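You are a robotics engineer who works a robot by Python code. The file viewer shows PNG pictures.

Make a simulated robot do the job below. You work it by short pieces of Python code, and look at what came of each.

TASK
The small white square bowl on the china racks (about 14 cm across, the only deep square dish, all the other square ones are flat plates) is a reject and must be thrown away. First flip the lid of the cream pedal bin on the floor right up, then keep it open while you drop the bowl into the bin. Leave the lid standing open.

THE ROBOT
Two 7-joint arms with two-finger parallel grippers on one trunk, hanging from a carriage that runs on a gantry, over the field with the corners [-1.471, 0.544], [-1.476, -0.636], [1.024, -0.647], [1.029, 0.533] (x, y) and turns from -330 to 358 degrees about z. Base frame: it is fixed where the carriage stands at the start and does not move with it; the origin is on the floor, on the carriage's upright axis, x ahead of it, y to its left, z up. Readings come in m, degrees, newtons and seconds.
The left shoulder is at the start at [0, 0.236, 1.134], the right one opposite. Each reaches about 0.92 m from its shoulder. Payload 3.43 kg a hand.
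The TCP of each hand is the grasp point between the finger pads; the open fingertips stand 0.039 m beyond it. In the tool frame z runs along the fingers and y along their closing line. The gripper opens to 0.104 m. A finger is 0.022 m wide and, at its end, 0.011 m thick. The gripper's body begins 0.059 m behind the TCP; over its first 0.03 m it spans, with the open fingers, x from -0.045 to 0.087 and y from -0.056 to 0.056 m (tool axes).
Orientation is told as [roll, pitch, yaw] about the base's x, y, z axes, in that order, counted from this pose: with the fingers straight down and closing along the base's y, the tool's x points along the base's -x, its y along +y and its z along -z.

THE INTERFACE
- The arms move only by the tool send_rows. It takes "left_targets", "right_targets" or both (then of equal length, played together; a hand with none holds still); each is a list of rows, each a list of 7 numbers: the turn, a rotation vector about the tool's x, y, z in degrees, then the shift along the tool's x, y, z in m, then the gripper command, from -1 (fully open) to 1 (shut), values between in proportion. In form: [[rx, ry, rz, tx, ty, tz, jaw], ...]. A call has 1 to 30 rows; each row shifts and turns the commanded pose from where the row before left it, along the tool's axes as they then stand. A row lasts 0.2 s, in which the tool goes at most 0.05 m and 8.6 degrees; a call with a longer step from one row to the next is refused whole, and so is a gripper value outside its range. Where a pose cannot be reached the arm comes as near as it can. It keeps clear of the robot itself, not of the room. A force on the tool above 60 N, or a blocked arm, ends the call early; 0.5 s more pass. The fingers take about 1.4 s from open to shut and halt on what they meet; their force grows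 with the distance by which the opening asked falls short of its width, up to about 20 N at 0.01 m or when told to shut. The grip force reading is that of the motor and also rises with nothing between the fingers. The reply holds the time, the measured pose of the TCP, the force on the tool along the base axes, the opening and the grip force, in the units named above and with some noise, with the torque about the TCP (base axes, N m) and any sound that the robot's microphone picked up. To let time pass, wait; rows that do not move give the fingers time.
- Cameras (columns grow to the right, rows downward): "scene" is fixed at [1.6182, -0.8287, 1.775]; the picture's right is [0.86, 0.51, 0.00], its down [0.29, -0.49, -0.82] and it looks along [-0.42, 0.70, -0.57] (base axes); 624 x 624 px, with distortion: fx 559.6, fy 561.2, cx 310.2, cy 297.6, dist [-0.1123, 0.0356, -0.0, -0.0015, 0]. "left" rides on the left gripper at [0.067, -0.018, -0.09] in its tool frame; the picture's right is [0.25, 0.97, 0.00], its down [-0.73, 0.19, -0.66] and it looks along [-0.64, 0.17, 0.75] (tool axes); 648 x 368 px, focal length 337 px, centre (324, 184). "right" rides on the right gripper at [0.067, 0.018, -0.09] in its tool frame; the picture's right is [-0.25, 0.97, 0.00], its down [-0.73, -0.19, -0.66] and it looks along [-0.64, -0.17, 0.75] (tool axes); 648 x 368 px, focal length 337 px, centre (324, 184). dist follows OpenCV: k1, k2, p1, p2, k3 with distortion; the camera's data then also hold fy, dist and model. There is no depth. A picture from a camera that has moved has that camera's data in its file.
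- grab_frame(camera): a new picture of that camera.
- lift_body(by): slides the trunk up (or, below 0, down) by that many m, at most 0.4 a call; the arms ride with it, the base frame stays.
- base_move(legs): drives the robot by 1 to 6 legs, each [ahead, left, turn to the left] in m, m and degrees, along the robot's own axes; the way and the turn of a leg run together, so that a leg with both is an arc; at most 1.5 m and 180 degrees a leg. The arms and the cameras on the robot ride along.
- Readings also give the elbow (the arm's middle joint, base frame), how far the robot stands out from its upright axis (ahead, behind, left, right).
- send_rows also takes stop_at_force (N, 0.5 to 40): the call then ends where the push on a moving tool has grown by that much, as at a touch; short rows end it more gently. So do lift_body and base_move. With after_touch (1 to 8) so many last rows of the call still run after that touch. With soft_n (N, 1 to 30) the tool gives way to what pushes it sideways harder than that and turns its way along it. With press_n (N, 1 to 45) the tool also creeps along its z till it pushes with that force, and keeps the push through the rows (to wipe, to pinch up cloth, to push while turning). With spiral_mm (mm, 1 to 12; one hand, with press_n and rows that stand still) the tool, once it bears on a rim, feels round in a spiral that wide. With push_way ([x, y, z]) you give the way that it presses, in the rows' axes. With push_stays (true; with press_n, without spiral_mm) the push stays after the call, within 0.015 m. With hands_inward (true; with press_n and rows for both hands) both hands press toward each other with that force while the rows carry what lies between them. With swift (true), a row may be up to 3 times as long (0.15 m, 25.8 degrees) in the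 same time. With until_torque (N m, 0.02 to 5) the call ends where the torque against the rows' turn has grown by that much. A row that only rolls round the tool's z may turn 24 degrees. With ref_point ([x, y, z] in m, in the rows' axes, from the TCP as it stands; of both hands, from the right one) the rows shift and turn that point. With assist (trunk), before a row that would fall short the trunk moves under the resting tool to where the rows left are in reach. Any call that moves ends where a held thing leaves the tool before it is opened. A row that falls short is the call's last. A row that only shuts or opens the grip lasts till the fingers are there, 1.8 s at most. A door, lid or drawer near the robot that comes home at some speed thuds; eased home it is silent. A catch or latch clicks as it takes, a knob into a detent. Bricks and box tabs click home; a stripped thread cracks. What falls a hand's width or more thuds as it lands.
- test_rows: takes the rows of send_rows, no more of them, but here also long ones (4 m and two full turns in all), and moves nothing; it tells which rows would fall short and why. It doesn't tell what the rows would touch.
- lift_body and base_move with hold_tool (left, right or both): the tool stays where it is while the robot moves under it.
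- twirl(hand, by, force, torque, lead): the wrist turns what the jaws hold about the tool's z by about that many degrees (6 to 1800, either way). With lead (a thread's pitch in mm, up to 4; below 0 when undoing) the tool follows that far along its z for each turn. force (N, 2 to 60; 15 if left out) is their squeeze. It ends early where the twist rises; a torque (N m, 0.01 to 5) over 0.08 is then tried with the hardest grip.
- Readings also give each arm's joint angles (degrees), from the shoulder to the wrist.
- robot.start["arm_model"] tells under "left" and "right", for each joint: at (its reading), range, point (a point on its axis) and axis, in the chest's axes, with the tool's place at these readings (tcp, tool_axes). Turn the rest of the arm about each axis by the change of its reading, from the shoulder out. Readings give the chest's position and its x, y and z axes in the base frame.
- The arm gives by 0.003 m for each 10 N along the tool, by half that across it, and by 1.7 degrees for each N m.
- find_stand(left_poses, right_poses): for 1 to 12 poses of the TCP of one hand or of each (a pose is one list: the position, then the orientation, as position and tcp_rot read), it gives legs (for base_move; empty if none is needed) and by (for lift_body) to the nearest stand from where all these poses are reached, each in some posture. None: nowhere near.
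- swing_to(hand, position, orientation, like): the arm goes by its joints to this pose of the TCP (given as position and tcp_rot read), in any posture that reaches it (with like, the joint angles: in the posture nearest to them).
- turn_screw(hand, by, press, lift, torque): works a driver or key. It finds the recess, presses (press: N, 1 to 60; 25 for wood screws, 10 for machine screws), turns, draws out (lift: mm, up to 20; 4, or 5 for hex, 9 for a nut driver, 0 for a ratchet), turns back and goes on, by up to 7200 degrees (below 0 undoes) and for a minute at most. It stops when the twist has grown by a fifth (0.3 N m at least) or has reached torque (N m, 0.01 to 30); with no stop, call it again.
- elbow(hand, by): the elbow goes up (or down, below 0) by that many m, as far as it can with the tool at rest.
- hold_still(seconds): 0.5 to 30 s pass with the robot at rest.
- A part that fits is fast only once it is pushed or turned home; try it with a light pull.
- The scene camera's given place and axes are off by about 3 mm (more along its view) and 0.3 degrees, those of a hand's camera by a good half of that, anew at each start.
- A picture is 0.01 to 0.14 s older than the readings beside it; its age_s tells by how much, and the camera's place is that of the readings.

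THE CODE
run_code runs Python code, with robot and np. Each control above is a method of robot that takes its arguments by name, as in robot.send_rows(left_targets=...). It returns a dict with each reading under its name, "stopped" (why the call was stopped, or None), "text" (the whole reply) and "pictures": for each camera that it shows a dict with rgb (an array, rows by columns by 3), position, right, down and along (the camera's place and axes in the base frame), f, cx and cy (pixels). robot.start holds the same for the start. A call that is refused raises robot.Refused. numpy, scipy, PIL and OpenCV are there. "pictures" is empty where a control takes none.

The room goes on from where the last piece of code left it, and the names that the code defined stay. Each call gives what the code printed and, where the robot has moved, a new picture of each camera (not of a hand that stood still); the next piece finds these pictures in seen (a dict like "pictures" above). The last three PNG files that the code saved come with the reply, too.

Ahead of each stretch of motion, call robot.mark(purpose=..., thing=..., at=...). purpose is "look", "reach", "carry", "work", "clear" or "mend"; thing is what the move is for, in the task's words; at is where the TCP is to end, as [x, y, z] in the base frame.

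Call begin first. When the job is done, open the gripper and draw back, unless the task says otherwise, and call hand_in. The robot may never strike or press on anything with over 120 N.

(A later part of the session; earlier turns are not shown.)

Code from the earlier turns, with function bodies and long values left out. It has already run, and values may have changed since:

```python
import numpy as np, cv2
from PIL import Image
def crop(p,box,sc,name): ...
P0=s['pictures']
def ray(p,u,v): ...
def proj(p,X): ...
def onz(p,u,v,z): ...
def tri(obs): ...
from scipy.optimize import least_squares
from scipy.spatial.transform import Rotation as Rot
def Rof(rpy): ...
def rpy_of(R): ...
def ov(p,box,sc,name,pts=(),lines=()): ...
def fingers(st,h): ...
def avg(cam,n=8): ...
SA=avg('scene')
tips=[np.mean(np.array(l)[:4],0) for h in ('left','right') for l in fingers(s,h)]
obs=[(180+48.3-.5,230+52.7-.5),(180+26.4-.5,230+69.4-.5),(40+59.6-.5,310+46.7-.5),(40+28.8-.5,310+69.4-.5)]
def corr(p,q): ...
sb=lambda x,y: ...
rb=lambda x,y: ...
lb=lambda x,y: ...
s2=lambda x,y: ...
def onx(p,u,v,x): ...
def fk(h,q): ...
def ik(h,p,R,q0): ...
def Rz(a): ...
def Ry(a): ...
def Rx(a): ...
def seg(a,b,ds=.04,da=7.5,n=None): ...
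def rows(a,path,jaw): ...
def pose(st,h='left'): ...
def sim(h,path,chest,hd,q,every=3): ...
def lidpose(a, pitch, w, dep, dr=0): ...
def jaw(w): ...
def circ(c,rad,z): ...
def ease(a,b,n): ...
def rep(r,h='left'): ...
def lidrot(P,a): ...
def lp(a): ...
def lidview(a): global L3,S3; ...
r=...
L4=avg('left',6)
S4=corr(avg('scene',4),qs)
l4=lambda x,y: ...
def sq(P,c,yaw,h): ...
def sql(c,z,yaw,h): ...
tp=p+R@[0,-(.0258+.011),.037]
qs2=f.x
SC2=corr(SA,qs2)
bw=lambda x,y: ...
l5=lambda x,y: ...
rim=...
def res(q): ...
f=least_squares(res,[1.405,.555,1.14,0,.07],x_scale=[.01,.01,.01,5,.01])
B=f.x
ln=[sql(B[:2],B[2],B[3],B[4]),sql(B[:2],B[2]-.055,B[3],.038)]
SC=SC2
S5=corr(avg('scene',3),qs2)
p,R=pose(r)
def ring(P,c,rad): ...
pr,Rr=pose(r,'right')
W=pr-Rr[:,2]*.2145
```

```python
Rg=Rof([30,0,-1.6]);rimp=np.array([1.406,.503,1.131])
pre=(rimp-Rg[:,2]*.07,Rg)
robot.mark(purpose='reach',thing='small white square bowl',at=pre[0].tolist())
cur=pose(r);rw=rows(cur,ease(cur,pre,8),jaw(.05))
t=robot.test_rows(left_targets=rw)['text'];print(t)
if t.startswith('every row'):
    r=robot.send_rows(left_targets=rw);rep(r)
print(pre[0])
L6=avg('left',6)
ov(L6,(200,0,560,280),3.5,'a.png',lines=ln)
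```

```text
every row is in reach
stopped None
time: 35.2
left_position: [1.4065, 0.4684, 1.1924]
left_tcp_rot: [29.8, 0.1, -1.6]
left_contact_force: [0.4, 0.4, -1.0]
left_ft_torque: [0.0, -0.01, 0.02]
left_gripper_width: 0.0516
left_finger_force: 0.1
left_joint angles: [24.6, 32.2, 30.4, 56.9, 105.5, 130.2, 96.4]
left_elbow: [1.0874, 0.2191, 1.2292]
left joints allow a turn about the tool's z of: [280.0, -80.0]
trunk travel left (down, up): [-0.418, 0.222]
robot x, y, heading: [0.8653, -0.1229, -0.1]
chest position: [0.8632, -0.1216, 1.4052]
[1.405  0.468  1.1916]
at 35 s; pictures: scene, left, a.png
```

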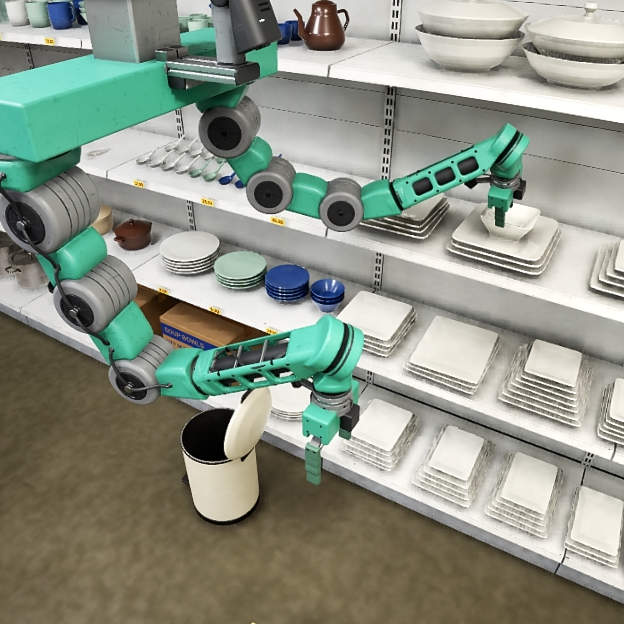

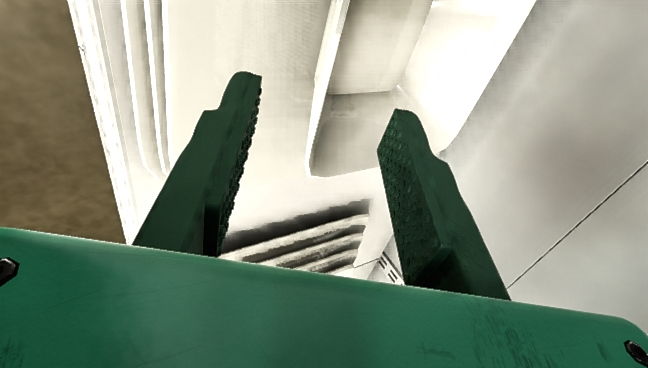

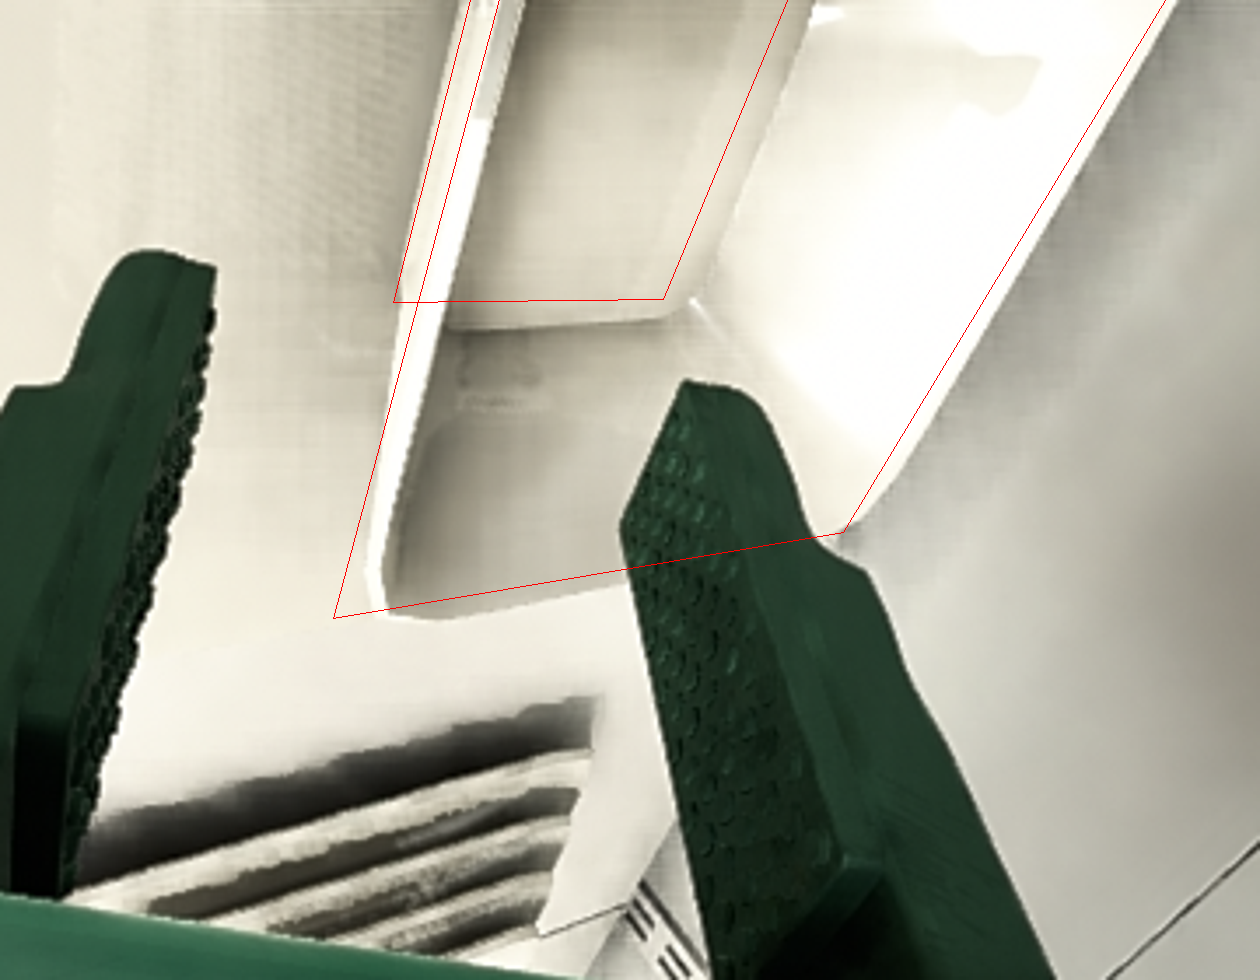

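```python
l6=lambda x,y:(L6,200+x/3.5-.5,y/3.5-.5)
def line2(A,Bq,xs=(1.37,1.41,1.45)):
    pl=[]
    for a,b in (A,Bq):
        o,r1=ray(*a);_,r2=ray(*b);n=np.cross(r1,r2);pl.append((n,n@o))
    return np.array([np.linalg.solve([pl[0][0],pl[1][0],[1,0,0]],[pl[0][1],pl[1][1],x]) for x in xs])
print('near rim inner',line2((l5(484,236),l5(212,697)),(l6(490,130),l6(412,440))))
print('far rim outer',line2((l5(900,312),l5(600,712)),(l6(1172,10),l6(925,435))))
print('near foot',line2((l5(275,240),l5(150,495)),(l6(460,5),l6(402,270))))
print('far floor edge',line2((l5(548,290),l5(430,490)),(l6(808,30),l6(720,255))))
rim2=rim[:10]+[l6(*p) for p in [(466,130),(392,440),(1172,10),(1050,222),(925,435),(470,615),(610,587)]]
def res(q): return [sq(onz(*o,q[2]),q[:2],q[3],q[4]) for o in rim2]
f=least_squares(res,B,x_scale=[.01,.01,.01,5,.01]);print(f.x,f.fun);B=f.x
```

```text
near rim inner [[1.37   0.5066 1.1337]
 [1.41   0.5077 1.1326]
 [1.45   0.5089 1.1315]]
far rim outer [[1.37   0.6559 1.1262]
 [1.41   0.6574 1.1259]
 [1.45   0.6588 1.1257]]
near foot [[1.37   0.5368 1.0752]
 [1.41   0.5368 1.0758]
 [1.45   0.5368 1.0764]]
far floor edge [[1.37   0.6137 1.0827]
 [1.41   0.6136 1.0839]
 [1.45   0.6134 1.085 ]]
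[1.4097 0.5783 1.1298 0.6045 0.0713] [-0.0018 -0.0001  0.      0.0003 -0.0003 -0.0017 -0.0004 -0.0008 -0.0007
 -0.0006  0.0009  0.001   0.0003  0.0012  0.0014  0.0004  0.0009]
at 35 s; pictures: none, as the robot has not moved
```

```python
Rg=Rof([29.5,0,.5]);rimp=np.array([1.409,.5065,1.1315])
g=(rimp-Rg[:,2]*.001,Rg)
robot.mark(purpose='reach',thing='small white square bowl',at=g[0].tolist())
cur=pose(r);rw=rows(cur,ease(cur,g,8),[jaw(w) for w in (.044,.038,.033,.03,.028,.028,.028,.028)])
r=robot.send_rows(left_targets=rw);rep(r);print(g[0])
crop(r['pictures']['left'] if 'left' in r['pictures'] else avg('left',1),(0,0,648,368),2,'a.png')
if r['stopped'] is None and np.linalg.norm(r['left_contact_force'])<2.5:
    r=robot.send_rows(left_targets=[[0,0,0,0,0,0,1]]);rep(r)
```

```text
stopped None
time: 37.3
left_position: [1.4097, 0.5072, 1.1328]
left_tcp_rot: [29.9, 0.1, 0.2]
left_contact_force: [0.5, 0.6, -0.4]
left_ft_torque: [-0.01, 0.0, 0.01]
left_gripper_width: 0.0275
left_finger_force: 0.0
left_joint angles: [27.6, 35.9, 21.8, 53.3, 114.0, 117.7, 106.7]
left_elbow: [1.0877, 0.2327, 1.2173]
left joints allow a turn about the tool's z of: [290.0, -60.0]
trunk travel left (down, up): [-0.418, 0.222]
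robot x, y, heading: [0.8653, -0.1229, -0.1]
chest position: [0.8632, -0.1215, 1.4052]
[1.409  0.506  1.1324]
stopped None
time: 38.5
left_position: [1.41, 0.5063, 1.132]
left_tcp_rot: [29.9, 0.1, 0.6]
left_contact_force: [1.4, 0.3, 0.6]
left_mean force: [-0.03, 0.06, -0.18]
left_ft_torque: [0.03, 0.02, 0.05]
left_gripper_width: 0.0075
left_finger_force: 20.4
left_joint angles: [27.5, 36.1, 21.6, 53.1, 113.8, 117.7, 107.3]
left_elbow: [1.0909, 0.2306, 1.2184]
left joints allow a turn about the tool's z of: [290.0, -60.0]
trunk travel left (down, up): [-0.418, 0.222]
robot x, y, heading: [0.8653, -0.1229, -0.1]
chest position: [0.8632, -0.1215, 1.4052]
at 39 s; pictures: scene, left, a.png
```

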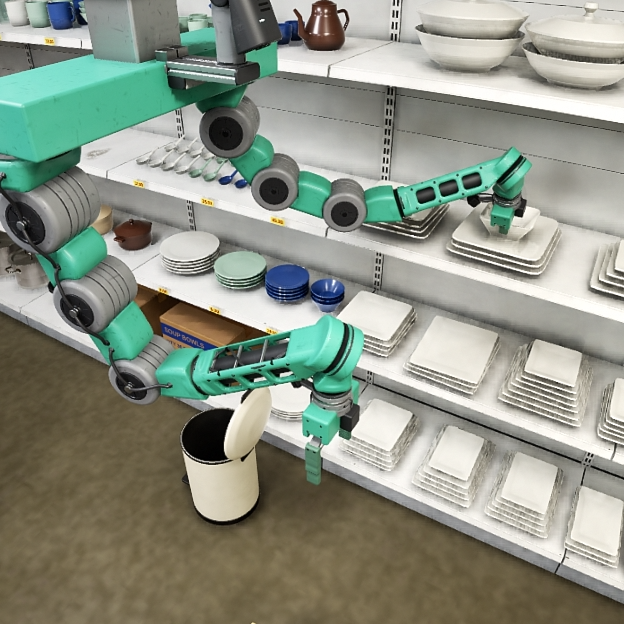

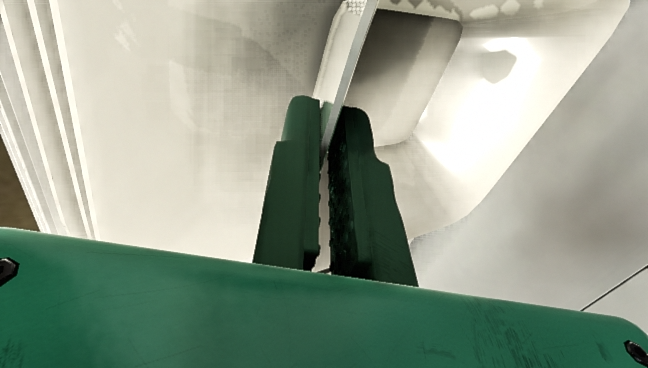

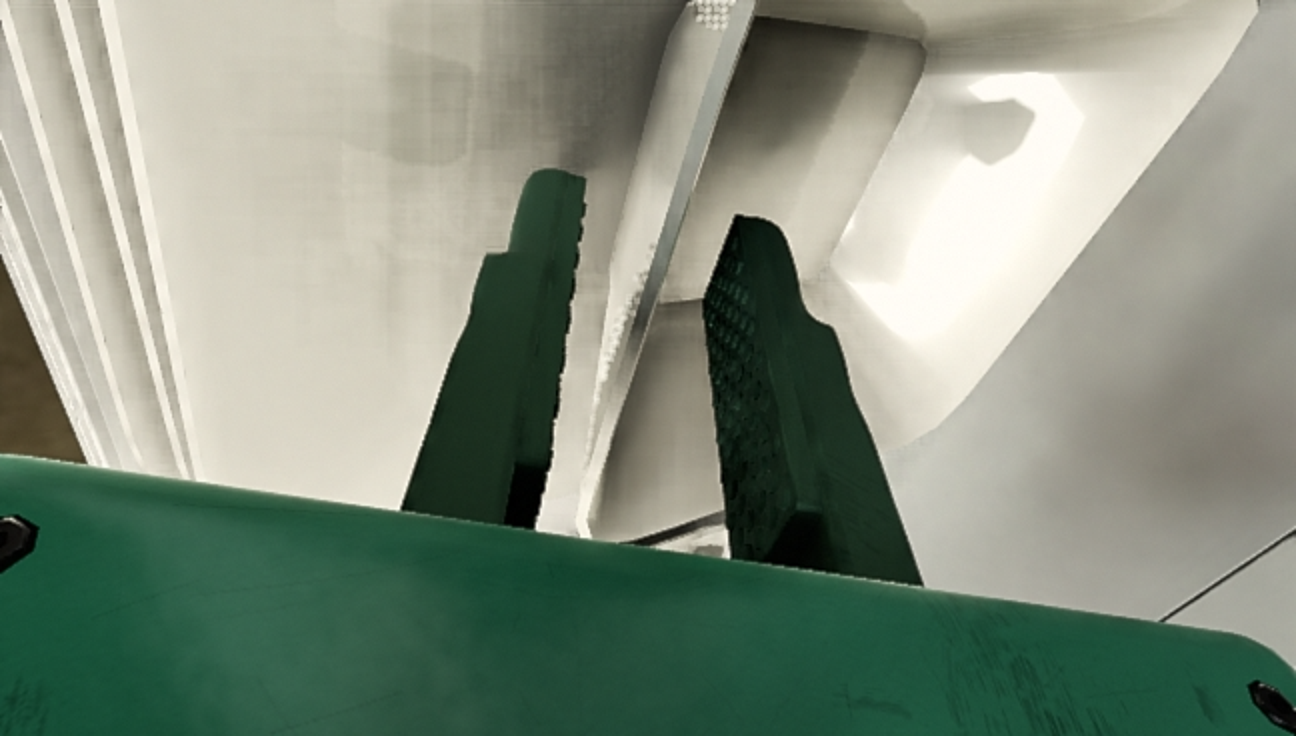

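```python
cur=pose(r);Gp,GR=cur
up=(cur[0]+[0,-.012,.045],cur[1])
robot.mark(purpose='carry',thing='small white square bowl',at=up[0].tolist())
r=robot.send_rows(left_targets=rows(cur,ease(cur,up,6),1));rep(r)
# bowl in tool axes
bowlT=[(np.array(l)-Gp)@GR for l in (sql(B[:2],1.131,.5,.0715),sql(B[:2],1.072,.5,.04))]
for bx,yw,rl in ((.22,0,20),(.25,-30,20),(.22,-90,20)):
    chest=np.array([bx,-.12,1.01]);print(bx,yw)
    d=Rz(yw)@[0,-.055,0]
    q=sim('left',seg(([.70,.06,.76],Rg),(np.array([.70,.113,.33])+d,Rof([rl,0,yw]))),chest,0,r['left_joint angles'],4)
```

```text
stopped None
time: 40.2
left_position: [1.409, 0.4939, 1.1777]
left_tcp_rot: [29.5, 0.1, 0.6]
left_contact_force: [-0.1, -0.2, -1.1]
left_ft_torque: [-0.17, -0.03, 0.0]
left_gripper_width: 0.0075
left_finger_force: 19.9
left_joint angles: [26.6, 36.5, 25.9, 53.6, 108.8, 125.8, 101.0]
left_elbow: [1.094, 0.2277, 1.2337]
left joints allow a turn about the tool's z of: [290.0, -70.0]
trunk travel left (down, up): [-0.418, 0.222]
robot x, y, heading: [0.8653, -0.1229, -0.1]
chest position: [0.8631, -0.1217, 1.4052]
0.22 0
0 [-18.  -6.  68.  50.  76. 163. 112.] 0.0 elb [0.36 0.07 0.8 ] wr [ 0.7  -0.04  0.91]
4 [-17.  -1.  37.  62. 106. 133. 144.] 0.0 elb [0.34 0.08 0.74] wr [ 0.7  -0.03  0.76]
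8 [-16.  11.  17.  49. 128. 101. 168.] 0.0 elb [0.35 0.08 0.73] wr [ 0.7  -0.02  0.61]
10 [-14.  30. -13.  49. 138.  86. 172.] 15.1 elb [0.38 0.08 0.73] wr [ 0.7  -0.    0.54]
0.25 -30
0 [-20. -17.  74.  55.  75. 164. 110.] 0.0 elb [0.35 0.08 0.8 ] wr [ 0.69 -0.04  0.91]
4 [-19. -16.  45.  72. 109. 128. 135.] 0.0 elb [0.31 0.09 0.73] wr [ 0.67 -0.03  0.76]
8 [-17. -12.  28.  64. 130.  94. 149.] 0.0 elb [0.3  0.1  0.71] wr [ 0.65 -0.01  0.61]
10 [-16.  -5.  19.  54. 137.  77. 153.] 0.0 elb [0.31 0.1  0.7 ] wr [0.64 0.   0.53]
0.22 -90
0 [-18.  -8.  65.  57.  76. 161. 106.] 0.0 elb [0.35 0.07 0.79] wr [ 0.69 -0.04  0.91]
4 [-16. -18.  44.  79. 114. 120. 115.] 0.0 elb [0.27 0.1  0.73] wr [ 0.63 -0.    0.79]
8 [-10. -23.  33.  79. 140.  85. 105.] 0.0 elb [0.22 0.12 0.71] wr [0.59 0.05 0.66]
12 [ -0. -13.  17.  67. 164.  59.  75.] 0.0 elb [0.23 0.12 0.69] wr [0.57 0.11 0.53]
at 40 s; pictures: scene, left
```

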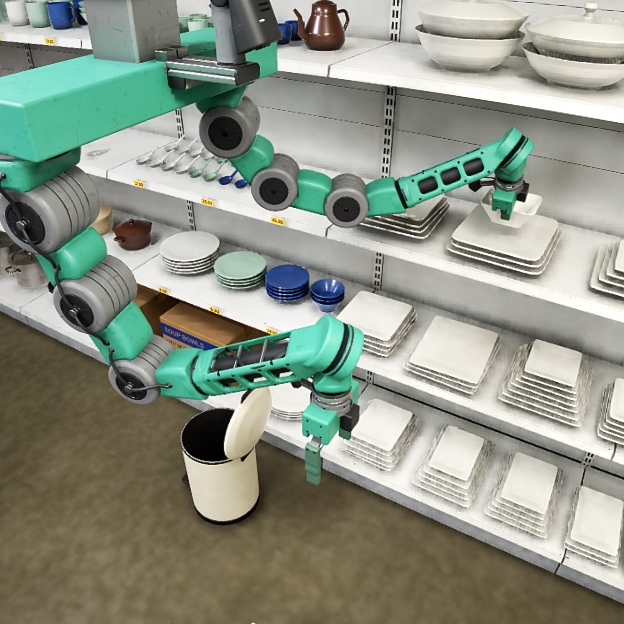

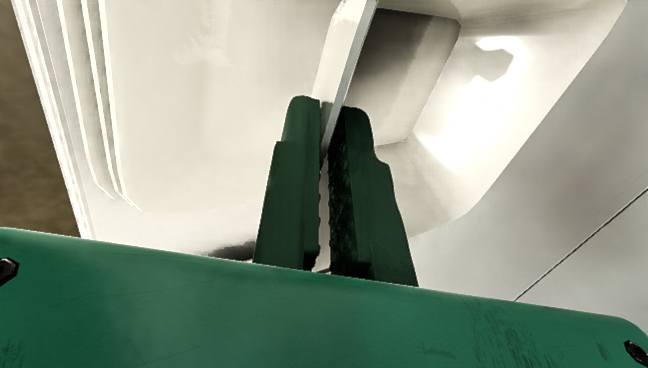

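```python
BC=np.array([.699,.112])
Rd=Rof([6,0,-70])
ctr=Rd@bowlT[0][:4].mean(0)
drop=np.r_[BC-ctr[:2],.325];print(drop,ctr)
DX=-.61
out=(np.array([drop[0]-DX,drop[1],1.11]),Rd)
cur=pose(r)
from scipy.interpolate import PchipInterpolator
N=20
T=(1-np.cos(np.pi*np.arange(1,N+1)/N))/2
rv=Rot.from_matrix(cur[1].T@Rd).as_rotvec()
def sm(t): t=np.clip(t,0,1);return t*t*(3-2*t)
path=[]
for k,t in enumerate(T):
    u=np.clip((k+1-8)/12,0,1);u=.6*u+.4*sm(u)
    p=cur[0]+(out[0]-cur[0])*t;p[2]=cur[0][2]+(out[0][2]-cur[0][2])*sm((k+1-10)/10)
    path.append((p,cur[1]@Rot.from_rotvec(rv*u).as_matrix()))
for p,R in path:
    b=np.vstack(bowlT)@R.T+p;m=b[:,1]>.37
    print(p,b[:,1].max().round(3),b[m,2].min().round(3) if m.any() else None)
q=sim('left',path,np.array(r['chest position']),0,r['left_joint angles'],4)
q=sim('left',seg((out[0]+[DX,0,-.39],Rd),(drop,Rd)),np.array(r['chest position'])+[DX,0,-.39],0,q,3)
rw=rows(cur,path,1);print(np.linalg.norm(np.array(rw)[:,:3],axis=1).max(),np.linalg.norm(np.array(rw)[:,3:6],axis=1).max())
print(robot.test_rows(left_targets=rw)['text'])
```

```text
[0.6374 0.0901 0.325 ] [ 0.0616  0.0219 -0.0301]
[1.408  0.4914 1.1777] 0.636 1.117
[1.405  0.484  1.1777] 0.628 1.117
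[1.4002 0.4719 1.1777] 0.616 1.117
[1.3936 0.4553 1.1777] 0.599 1.117
[1.3853 0.4348 1.1777] 0.579 1.117
[1.3757 0.4107 1.1777] 0.555 1.117
[1.3649 0.3836 1.1777] 0.528 1.117
[1.3532 0.3544 1.1777] 0.498 1.117
[1.3408 0.3236 1.1777] 0.471 1.114
[1.3282 0.292  1.1777] 0.444 1.11
[1.3156 0.2604 1.1758] 0.417 1.108
[1.3032 0.2296 1.1707] 0.388 1.155
[1.2915 0.2003 1.1631] 0.359 None
[1.2807 0.1733 1.1539] 0.33 None
[1.2711 0.1492 1.1439] 0.301 None
[1.2628 0.1286 1.1338] 0.274 None
[1.2562 0.1121 1.1246] 0.249 None
[1.2513 0.0999 1.117 ] 0.228 None
[1.2484 0.0925 1.1119] 0.212 None
[1.2474 0.0901 1.11  ] 0.201 None
0 [ 26.  36.  26.  54. 109. 126. 101.] 0.0 elb [1.09 0.23 1.23] wr [1.41 0.39 1.36]
4 [ 22.  24.  34.  63. 100. 136.  95.] 0.0 elb [1.07 0.2  1.2 ] wr [1.39 0.33 1.36]
8 [ 13.   3.  51.  73.  85. 153.  84.] 0.0 elb [1.02 0.15 1.18] wr [1.34 0.22 1.37]
12 [  2. -22.  67.  81.  85. 163.  65.] 0.0 elb [0.94 0.12 1.17] wr [1.27 0.13 1.36]
16 [ -5. -32.  65.  91.  98. 161.  53.] 0.0 elb [0.9  0.11 1.15] wr [1.23 0.08 1.34]
19 [ -5. -34.  65.  91. 106. 160.  43.] 0.0 elb [0.89 0.11 1.15] wr [1.23 0.08 1.32]
0 [ -5. -30.  54.  96. 115. 151.  51.] 0.0 elb [0.27 0.11 0.74] wr [0.62 0.08 0.89]
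3 [ -5. -27.  36.  95. 135. 123.  72.] 0.0 elb [0.24 0.12 0.72] wr [0.62 0.08 0.78]
6 [ -5. -21.  24.  85. 147. 100.  84.] 0.0 elb [0.24 0.12 0.7 ] wr [0.62 0.08 0.66]
9 [ -5. -10.  13.  67. 155.  77.  94.] 0.0 elb [0.27 0.11 0.7 ] wr [0.62 0.08 0.54]
7.356208053469323 0.03407580933654482
every row is in reach
at 40 s; pictures: scene
```

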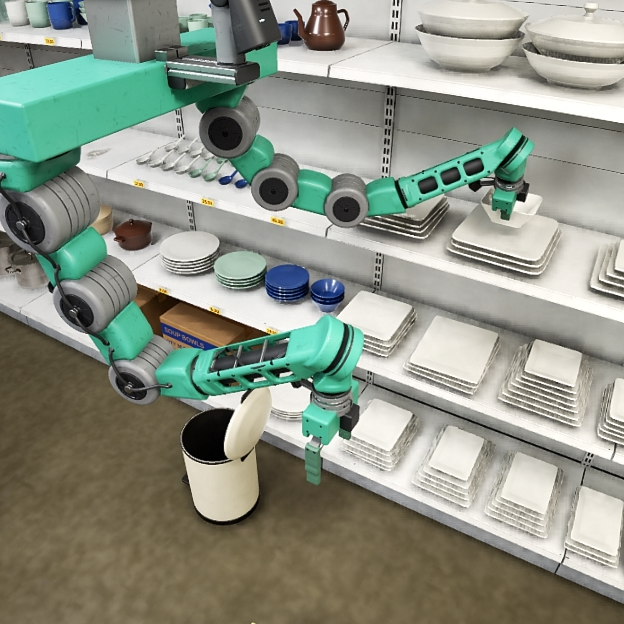

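```python
robot.mark(purpose='carry',thing='small white square bowl',at=drop.tolist())
r=robot.send_rows(left_targets=rw);rep(r)
if r['stopped'] is None and r['left_gripper_width']>.004:
    p=np.array(r['left_position'])
    r=robot.base_move(legs=[[float(drop[0]-p[0]),float(drop[1]-p[1]),0]]);rep(r)
```

```text
stopped None
time: 44.5
left_position: [1.2459, 0.0911, 1.1079]
left_tcp_rot: [6.0, 0.2, -70.0]
left_contact_force: [-0.2, -0.8, -2.3]
left_ft_torque: [-0.02, 0.09, 0.02]
left_gripper_width: 0.0075
left_finger_force: 19.9
left_joint angles: [-5.0, -40.5, 74.7, 84.9, 114.6, 150.6, 51.3]
left_elbow: [0.8799, 0.1157, 1.1703]
left joints allow a turn about the tool's z of: [230.0, -130.0]
trunk travel left (down, up): [-0.418, 0.222]
robot x, y, heading: [0.8653, -0.1229, -0.1]
chest position: [0.864, -0.1203, 1.4045]
stopped None
time: 48.1
left_position: [0.6316, 0.0908, 1.1076]
left_tcp_rot: [6.4, -0.1, -70.2]
left_contact_force: [0.9, 0.3, -2.0]
left_ft_torque: [-0.06, 0.1, 0.02]
left_gripper_width: 0.0075
left_finger_force: 20.4
left_joint angles: [-4.9, -40.6, 74.0, 86.0, 115.3, 150.0, 51.7]
left_elbow: [0.2611, 0.1111, 1.1664]
trunk travel left (down, up): [-0.42, 0.22]
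robot x, y, heading: [0.2476, -0.1239, 0.1]
chest position: [0.2496, -0.1212, 1.4053]
at 48 s; pictures: scene, right, left
```

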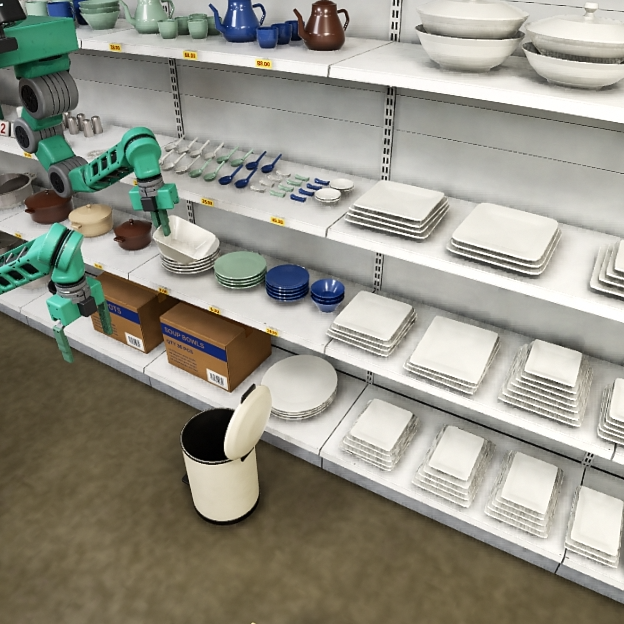

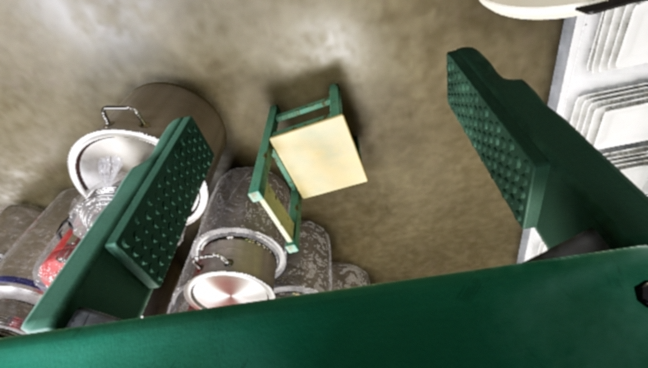

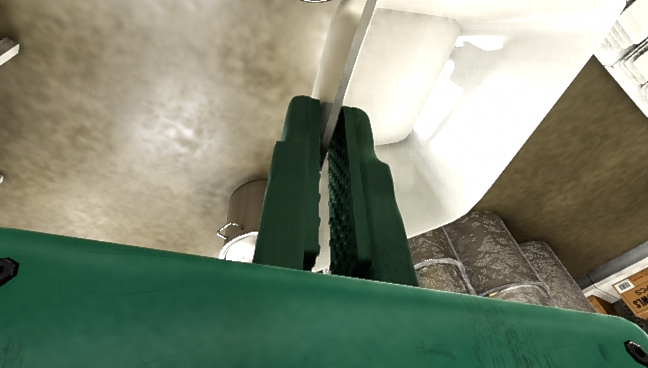

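```python
robot.mark(purpose='carry',thing='small white square bowl',at=drop.tolist())
r=robot.lift_body(by=-.39);rep(r)
cur=pose(r);ab=(drop+[0,0,.145],Rd)
rw=rows(cur,ease(cur,ab,10),1)
t=robot.test_rows(left_targets=rows(cur,ease(cur,ab,10)+seg(ab,(drop,Rd)),1))['text'];print(t)
if r['stopped'] is None and t.startswith('every row'):
    r=robot.send_rows(left_targets=rw);rep(r)
p,R=pose(r);bl=[b@R.T+p for b in bowlT]
L7=avg('left',3);S7=corr(avg('scene',4),qs2)
ov(L7,(0,0,648,368),2,'a.png',lines=bl+[circ(BC,.12,.348)])
ov(S7,(150,320,290,530),5,'b.png',lines=bl+[circ(BC,.12,.348)])
```

```text
stopped None
time: 53.5
left_position: [0.6294, 0.0917, 0.7186]
left_tcp_rot: [6.4, -0.1, -70.2]
left_contact_force: [-0.1, 0.1, -2.6]
left_ft_torque: [-0.02, 0.12, -0.01]
left_gripper_width: 0.0075
left_finger_force: 19.5
left_joint angles: [-4.9, -40.7, 74.0, 86.1, 115.3, 150.1, 51.7]
left_elbow: [0.263, 0.1125, 0.7806]
trunk travel left (down, up): [-0.03, 0.61]
robot x, y, heading: [0.2472, -0.1239, 0.1]
chest position: [0.2474, -0.121, 1.0169]
every row is in reach
stopped None
time: 56.0
left_position: [0.6383, 0.0908, 0.4691]
left_tcp_rot: [6.0, 0.0, -70.2]
left_contact_force: [0.0, 0.7, -2.0]
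left_ft_torque: [-0.02, 0.14, -0.03]
left_gripper_width: 0.0075
left_finger_force: 19.4
left_joint angles: [-4.9, -25.4, 34.7, 81.2, 145.5, 102.5, 83.1]
left_elbow: [0.2416, 0.1165, 0.7169]
left joints allow a turn about the tool's z of: [260.0, -90.0]
trunk travel left (down, up): [-0.03, 0.61]
robot x, y, heading: [0.2472, -0.1239, 0.1]
chest position: [0.2475, -0.121, 1.0168]
at 56 s; pictures: scene, right, left, a.png, b.png
```

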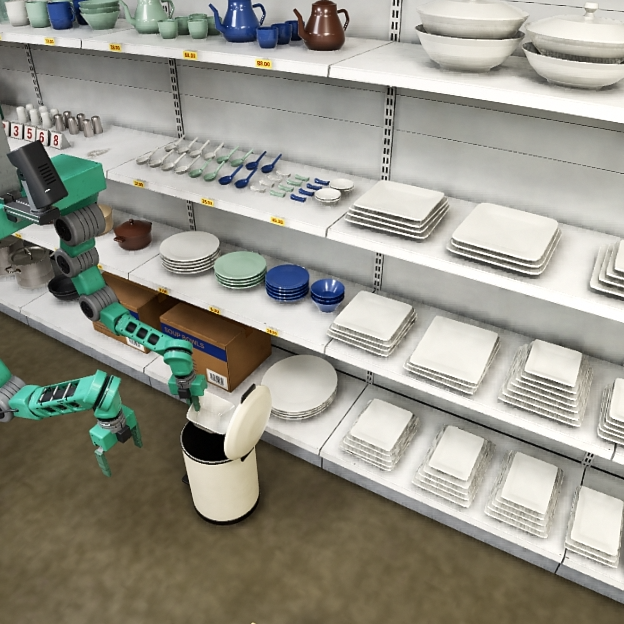

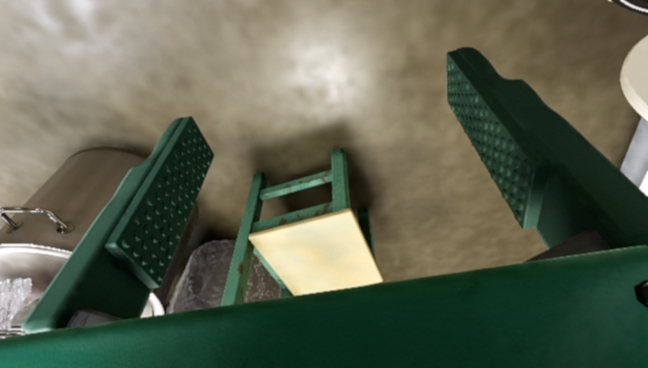

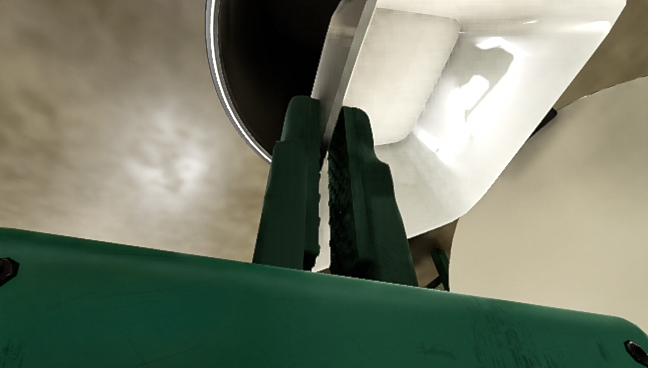

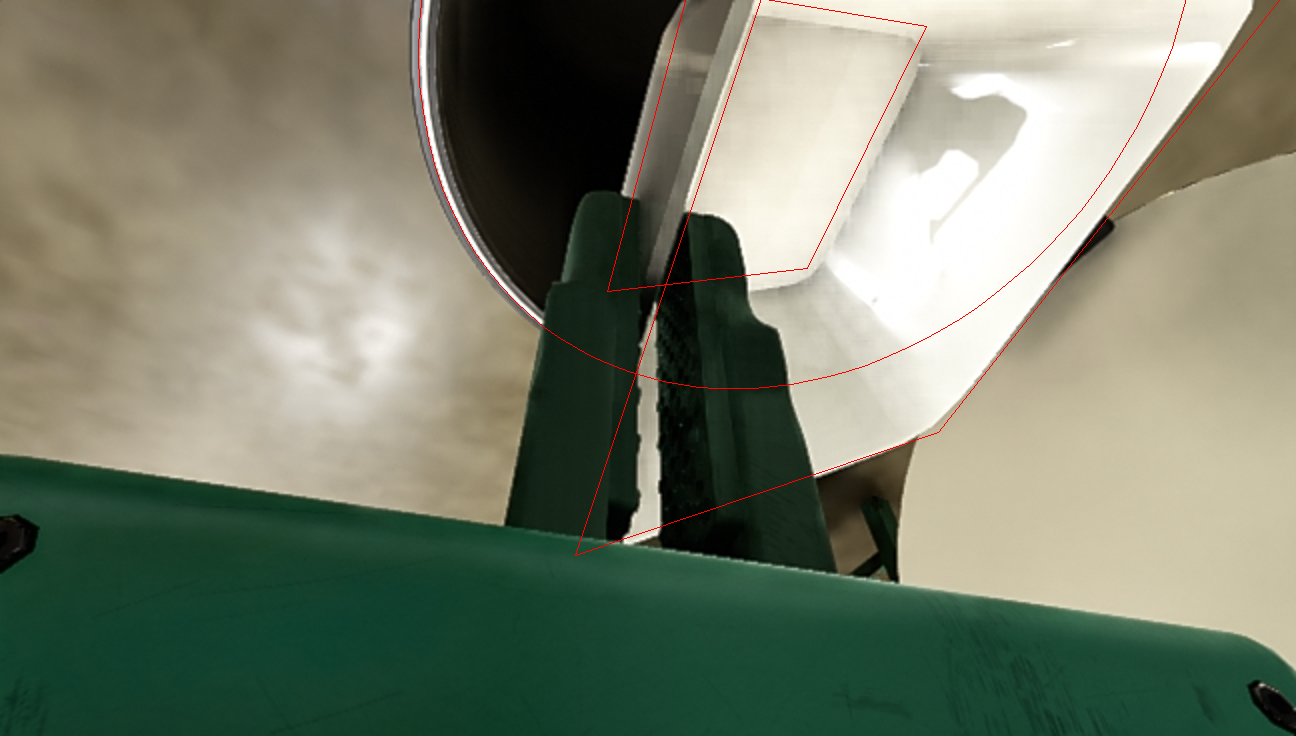

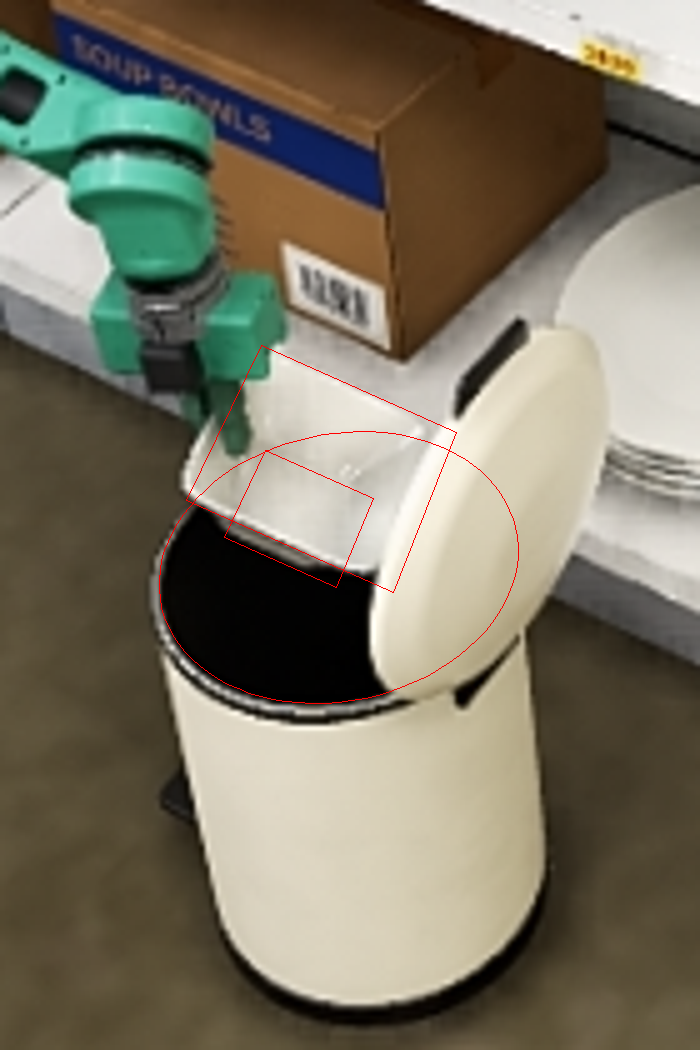

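```python
robot.mark(purpose='carry',thing='small white square bowl',at=drop.tolist())
cur=pose(r)
r=robot.send_rows(left_targets=rows(cur,ease(cur,(drop,Rd),10),1));rep(r)
crop(avg('left',1),(0,0,648,368),1.5,'a.png')
if r['stopped'] is None and np.linalg.norm(np.array(r['left_contact_force'])-[0,0,-2.2])<2.5:
    robot.mark(purpose='clear',thing='small white square bowl',at=drop.tolist())
    r=robot.send_rows(left_targets=[[0,0,0,0,0,0,jaw(.044)]]);rep(r)
crop(avg('scene',3),(150,320,290,530),5,'b.png')
```

```text
stopped None
time: 58.8
left_position: [0.6382, 0.0897, 0.325]
left_tcp_rot: [6.1, 0.3, -69.5]
left_contact_force: [-0.5, 0.7, -2.8]
left_ft_torque: [-0.06, 0.1, -0.07]
left_gripper_width: 0.0075
left_finger_force: 19.6
left_joint angles: [-5.2, -11.0, 19.3, 61.5, 155.6, 75.9, 95.5]
left_elbow: [0.2776, 0.1112, 0.704]
left joints allow a turn about the tool's z of: [270.0, -70.0]
trunk travel left (down, up): [-0.03, 0.61]
robot x, y, heading: [0.2472, -0.1239, 0.1]
chest position: [0.2474, -0.121, 1.0168]
stopped None
time: 60.0
left_position: [0.6391, 0.0897, 0.3233]
left_tcp_rot: [6.1, 0.3, -69.5]
left_contact_force: [-0.5, 0.0, -1.7]
left_mean force: [0.09, -0.1, -1.01]
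left_ft_torque: [-0.01, -0.01, -0.03]
left_gripper_width: 0.0441
left_finger_force: 0.0
left_joint angles: [-5.1, -10.8, 19.3, 61.3, 155.6, 75.9, 95.5]
left_elbow: [0.2793, 0.1139, 0.7031]
left joints allow a turn about the tool's z of: [270.0, -70.0]
trunk travel left (down, up): [-0.03, 0.61]
robot x, y, heading: [0.2472, -0.1239, 0.1]
chest position: [0.2477, -0.1209, 1.0169]
heard: thud
at 60 s; pictures: scene, left, a.png, b.png
```

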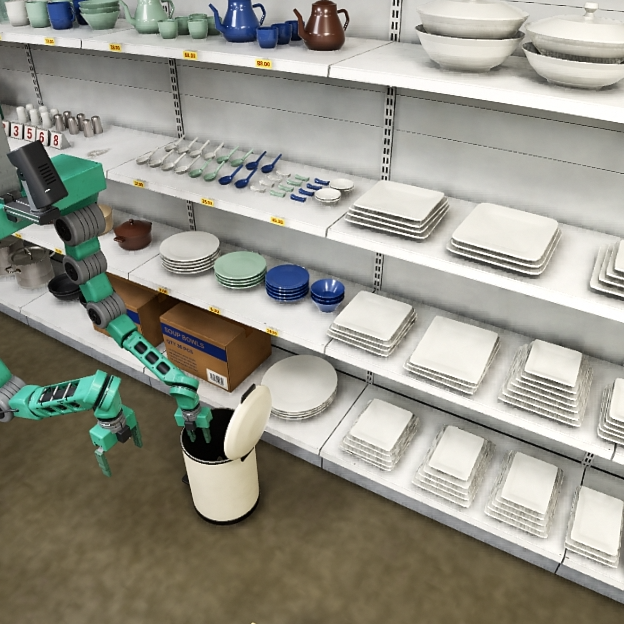

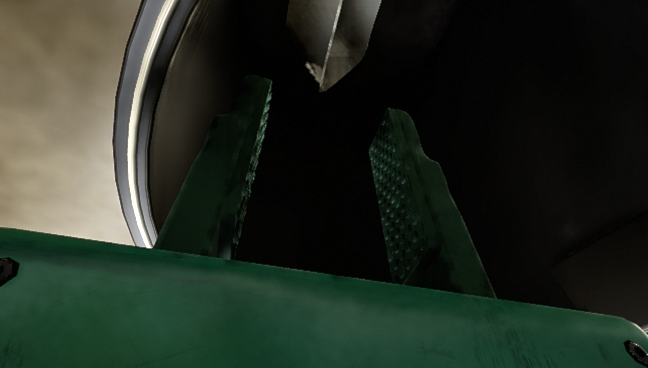

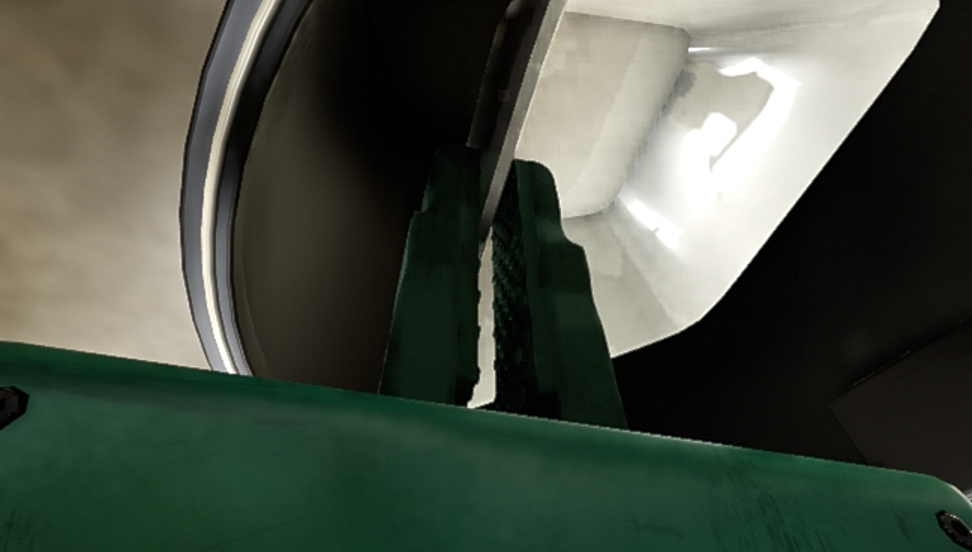

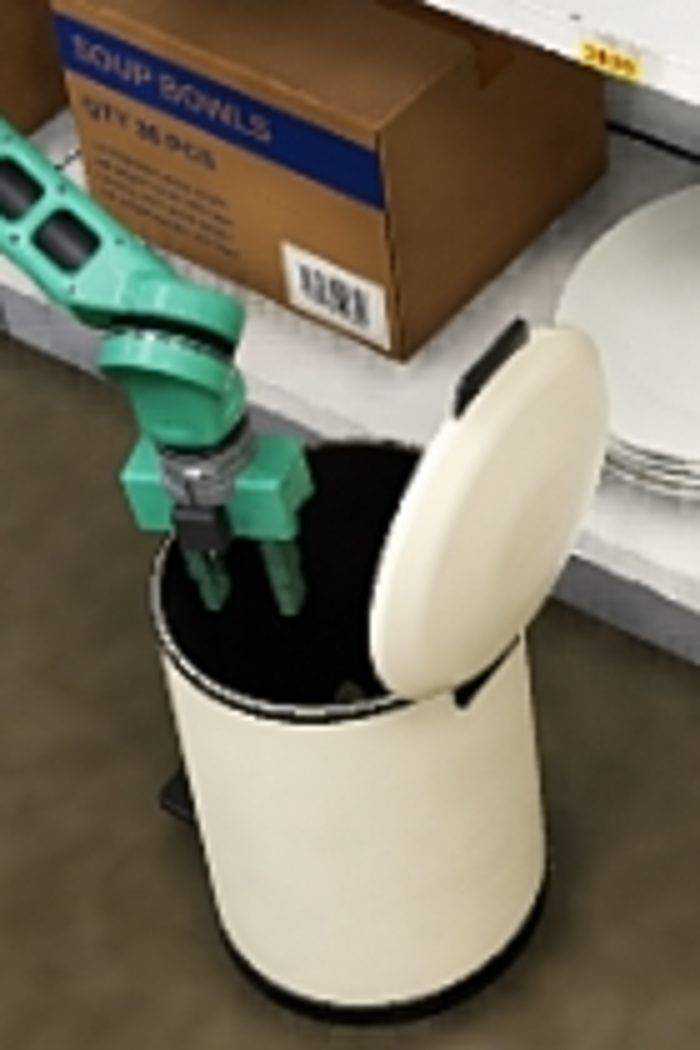

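```python
cur=pose(r);end=np.array([.58,.09,.64])
robot.mark(purpose='clear',thing='cream pedal bin',at=end.tolist())
path=ease(cur,(end,cur[1]),12)
for p,R in path: p[0]=cur[0][0]+(end[0]-cur[0][0])*sm((p[2]-.41)/(.64-.41))
jw=[float(np.interp(p[2],[.43,.62],[jaw(.044),-1])) for p,R in path]
rw=rows(cur,path,jw);t=robot.test_rows(left_targets=rw)['text'];print(t)
if t.startswith('every row'):
    r=robot.send_rows(left_targets=rw);rep(r)
SE=avg('scene',6)
crop(SE,(0,0,624,624),2,'a.png')
Image.fromarray(np.clip(np.abs(SE['rgb'].astype(int)-SA['rgb'])*3,0,255).astype(np.uint8)).save('b.png')
```

```text
every row is in reach
stopped None
time: 62.9
left_position: [0.5788, 0.0914, 0.643]
left_tcp_rot: [6.1, 0.1, -69.7]
left_contact_force: [-0.1, -0.7, 0.9]
left_ft_torque: [0.01, -0.02, 0.0]
left_gripper_width: 0.1037
left_finger_force: 0.1
left_joint angles: [-5.7, -45.6, 55.0, 102.1, 127.1, 134.5, 65.1]
left_elbow: [0.1965, 0.1228, 0.7544]
left joints allow a turn about the tool's z of: [240.0, -120.0]
trunk travel left (down, up): [-0.03, 0.61]
robot x, y, heading: [0.2472, -0.1239, 0.1]
chest position: [0.2481, -0.1213, 1.0188]
at 63 s; pictures: scene, left, a.png, b.png
```

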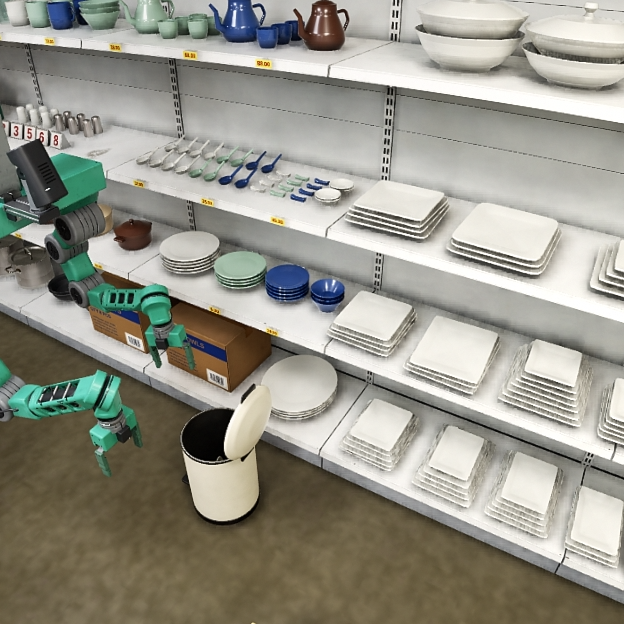

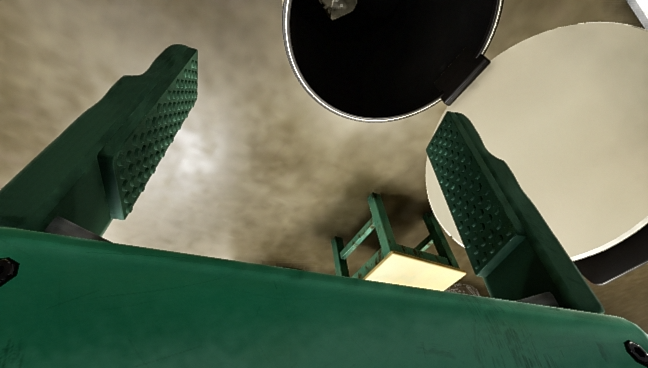

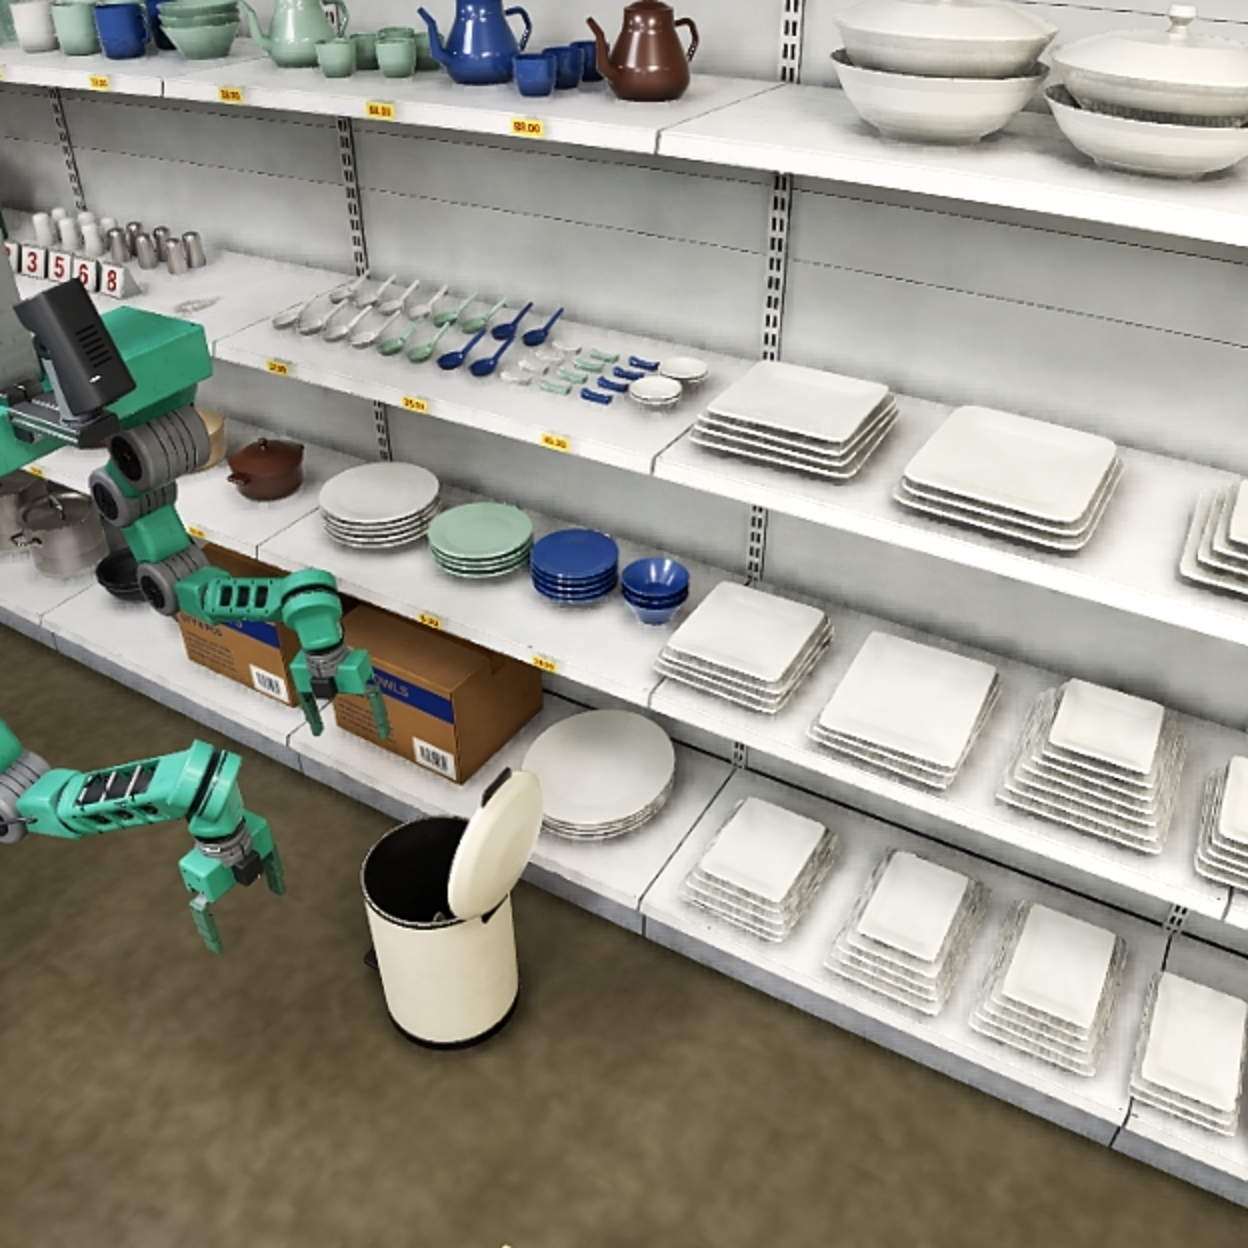

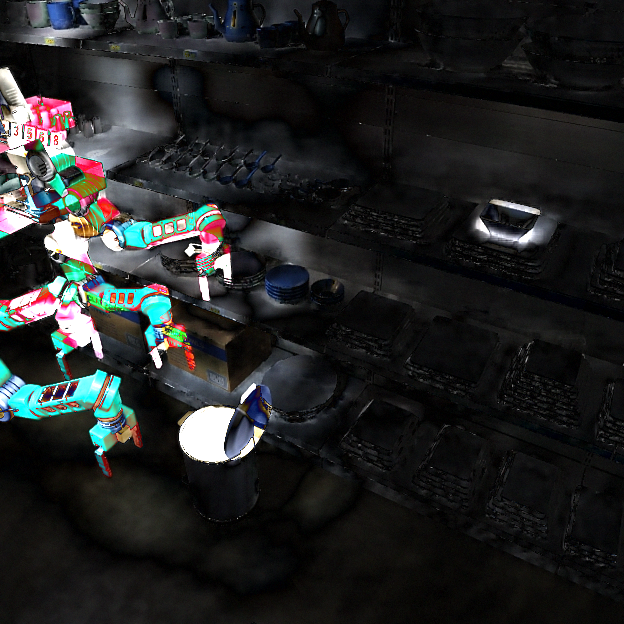

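Request:
hand_in()

```text
Handed in.
```

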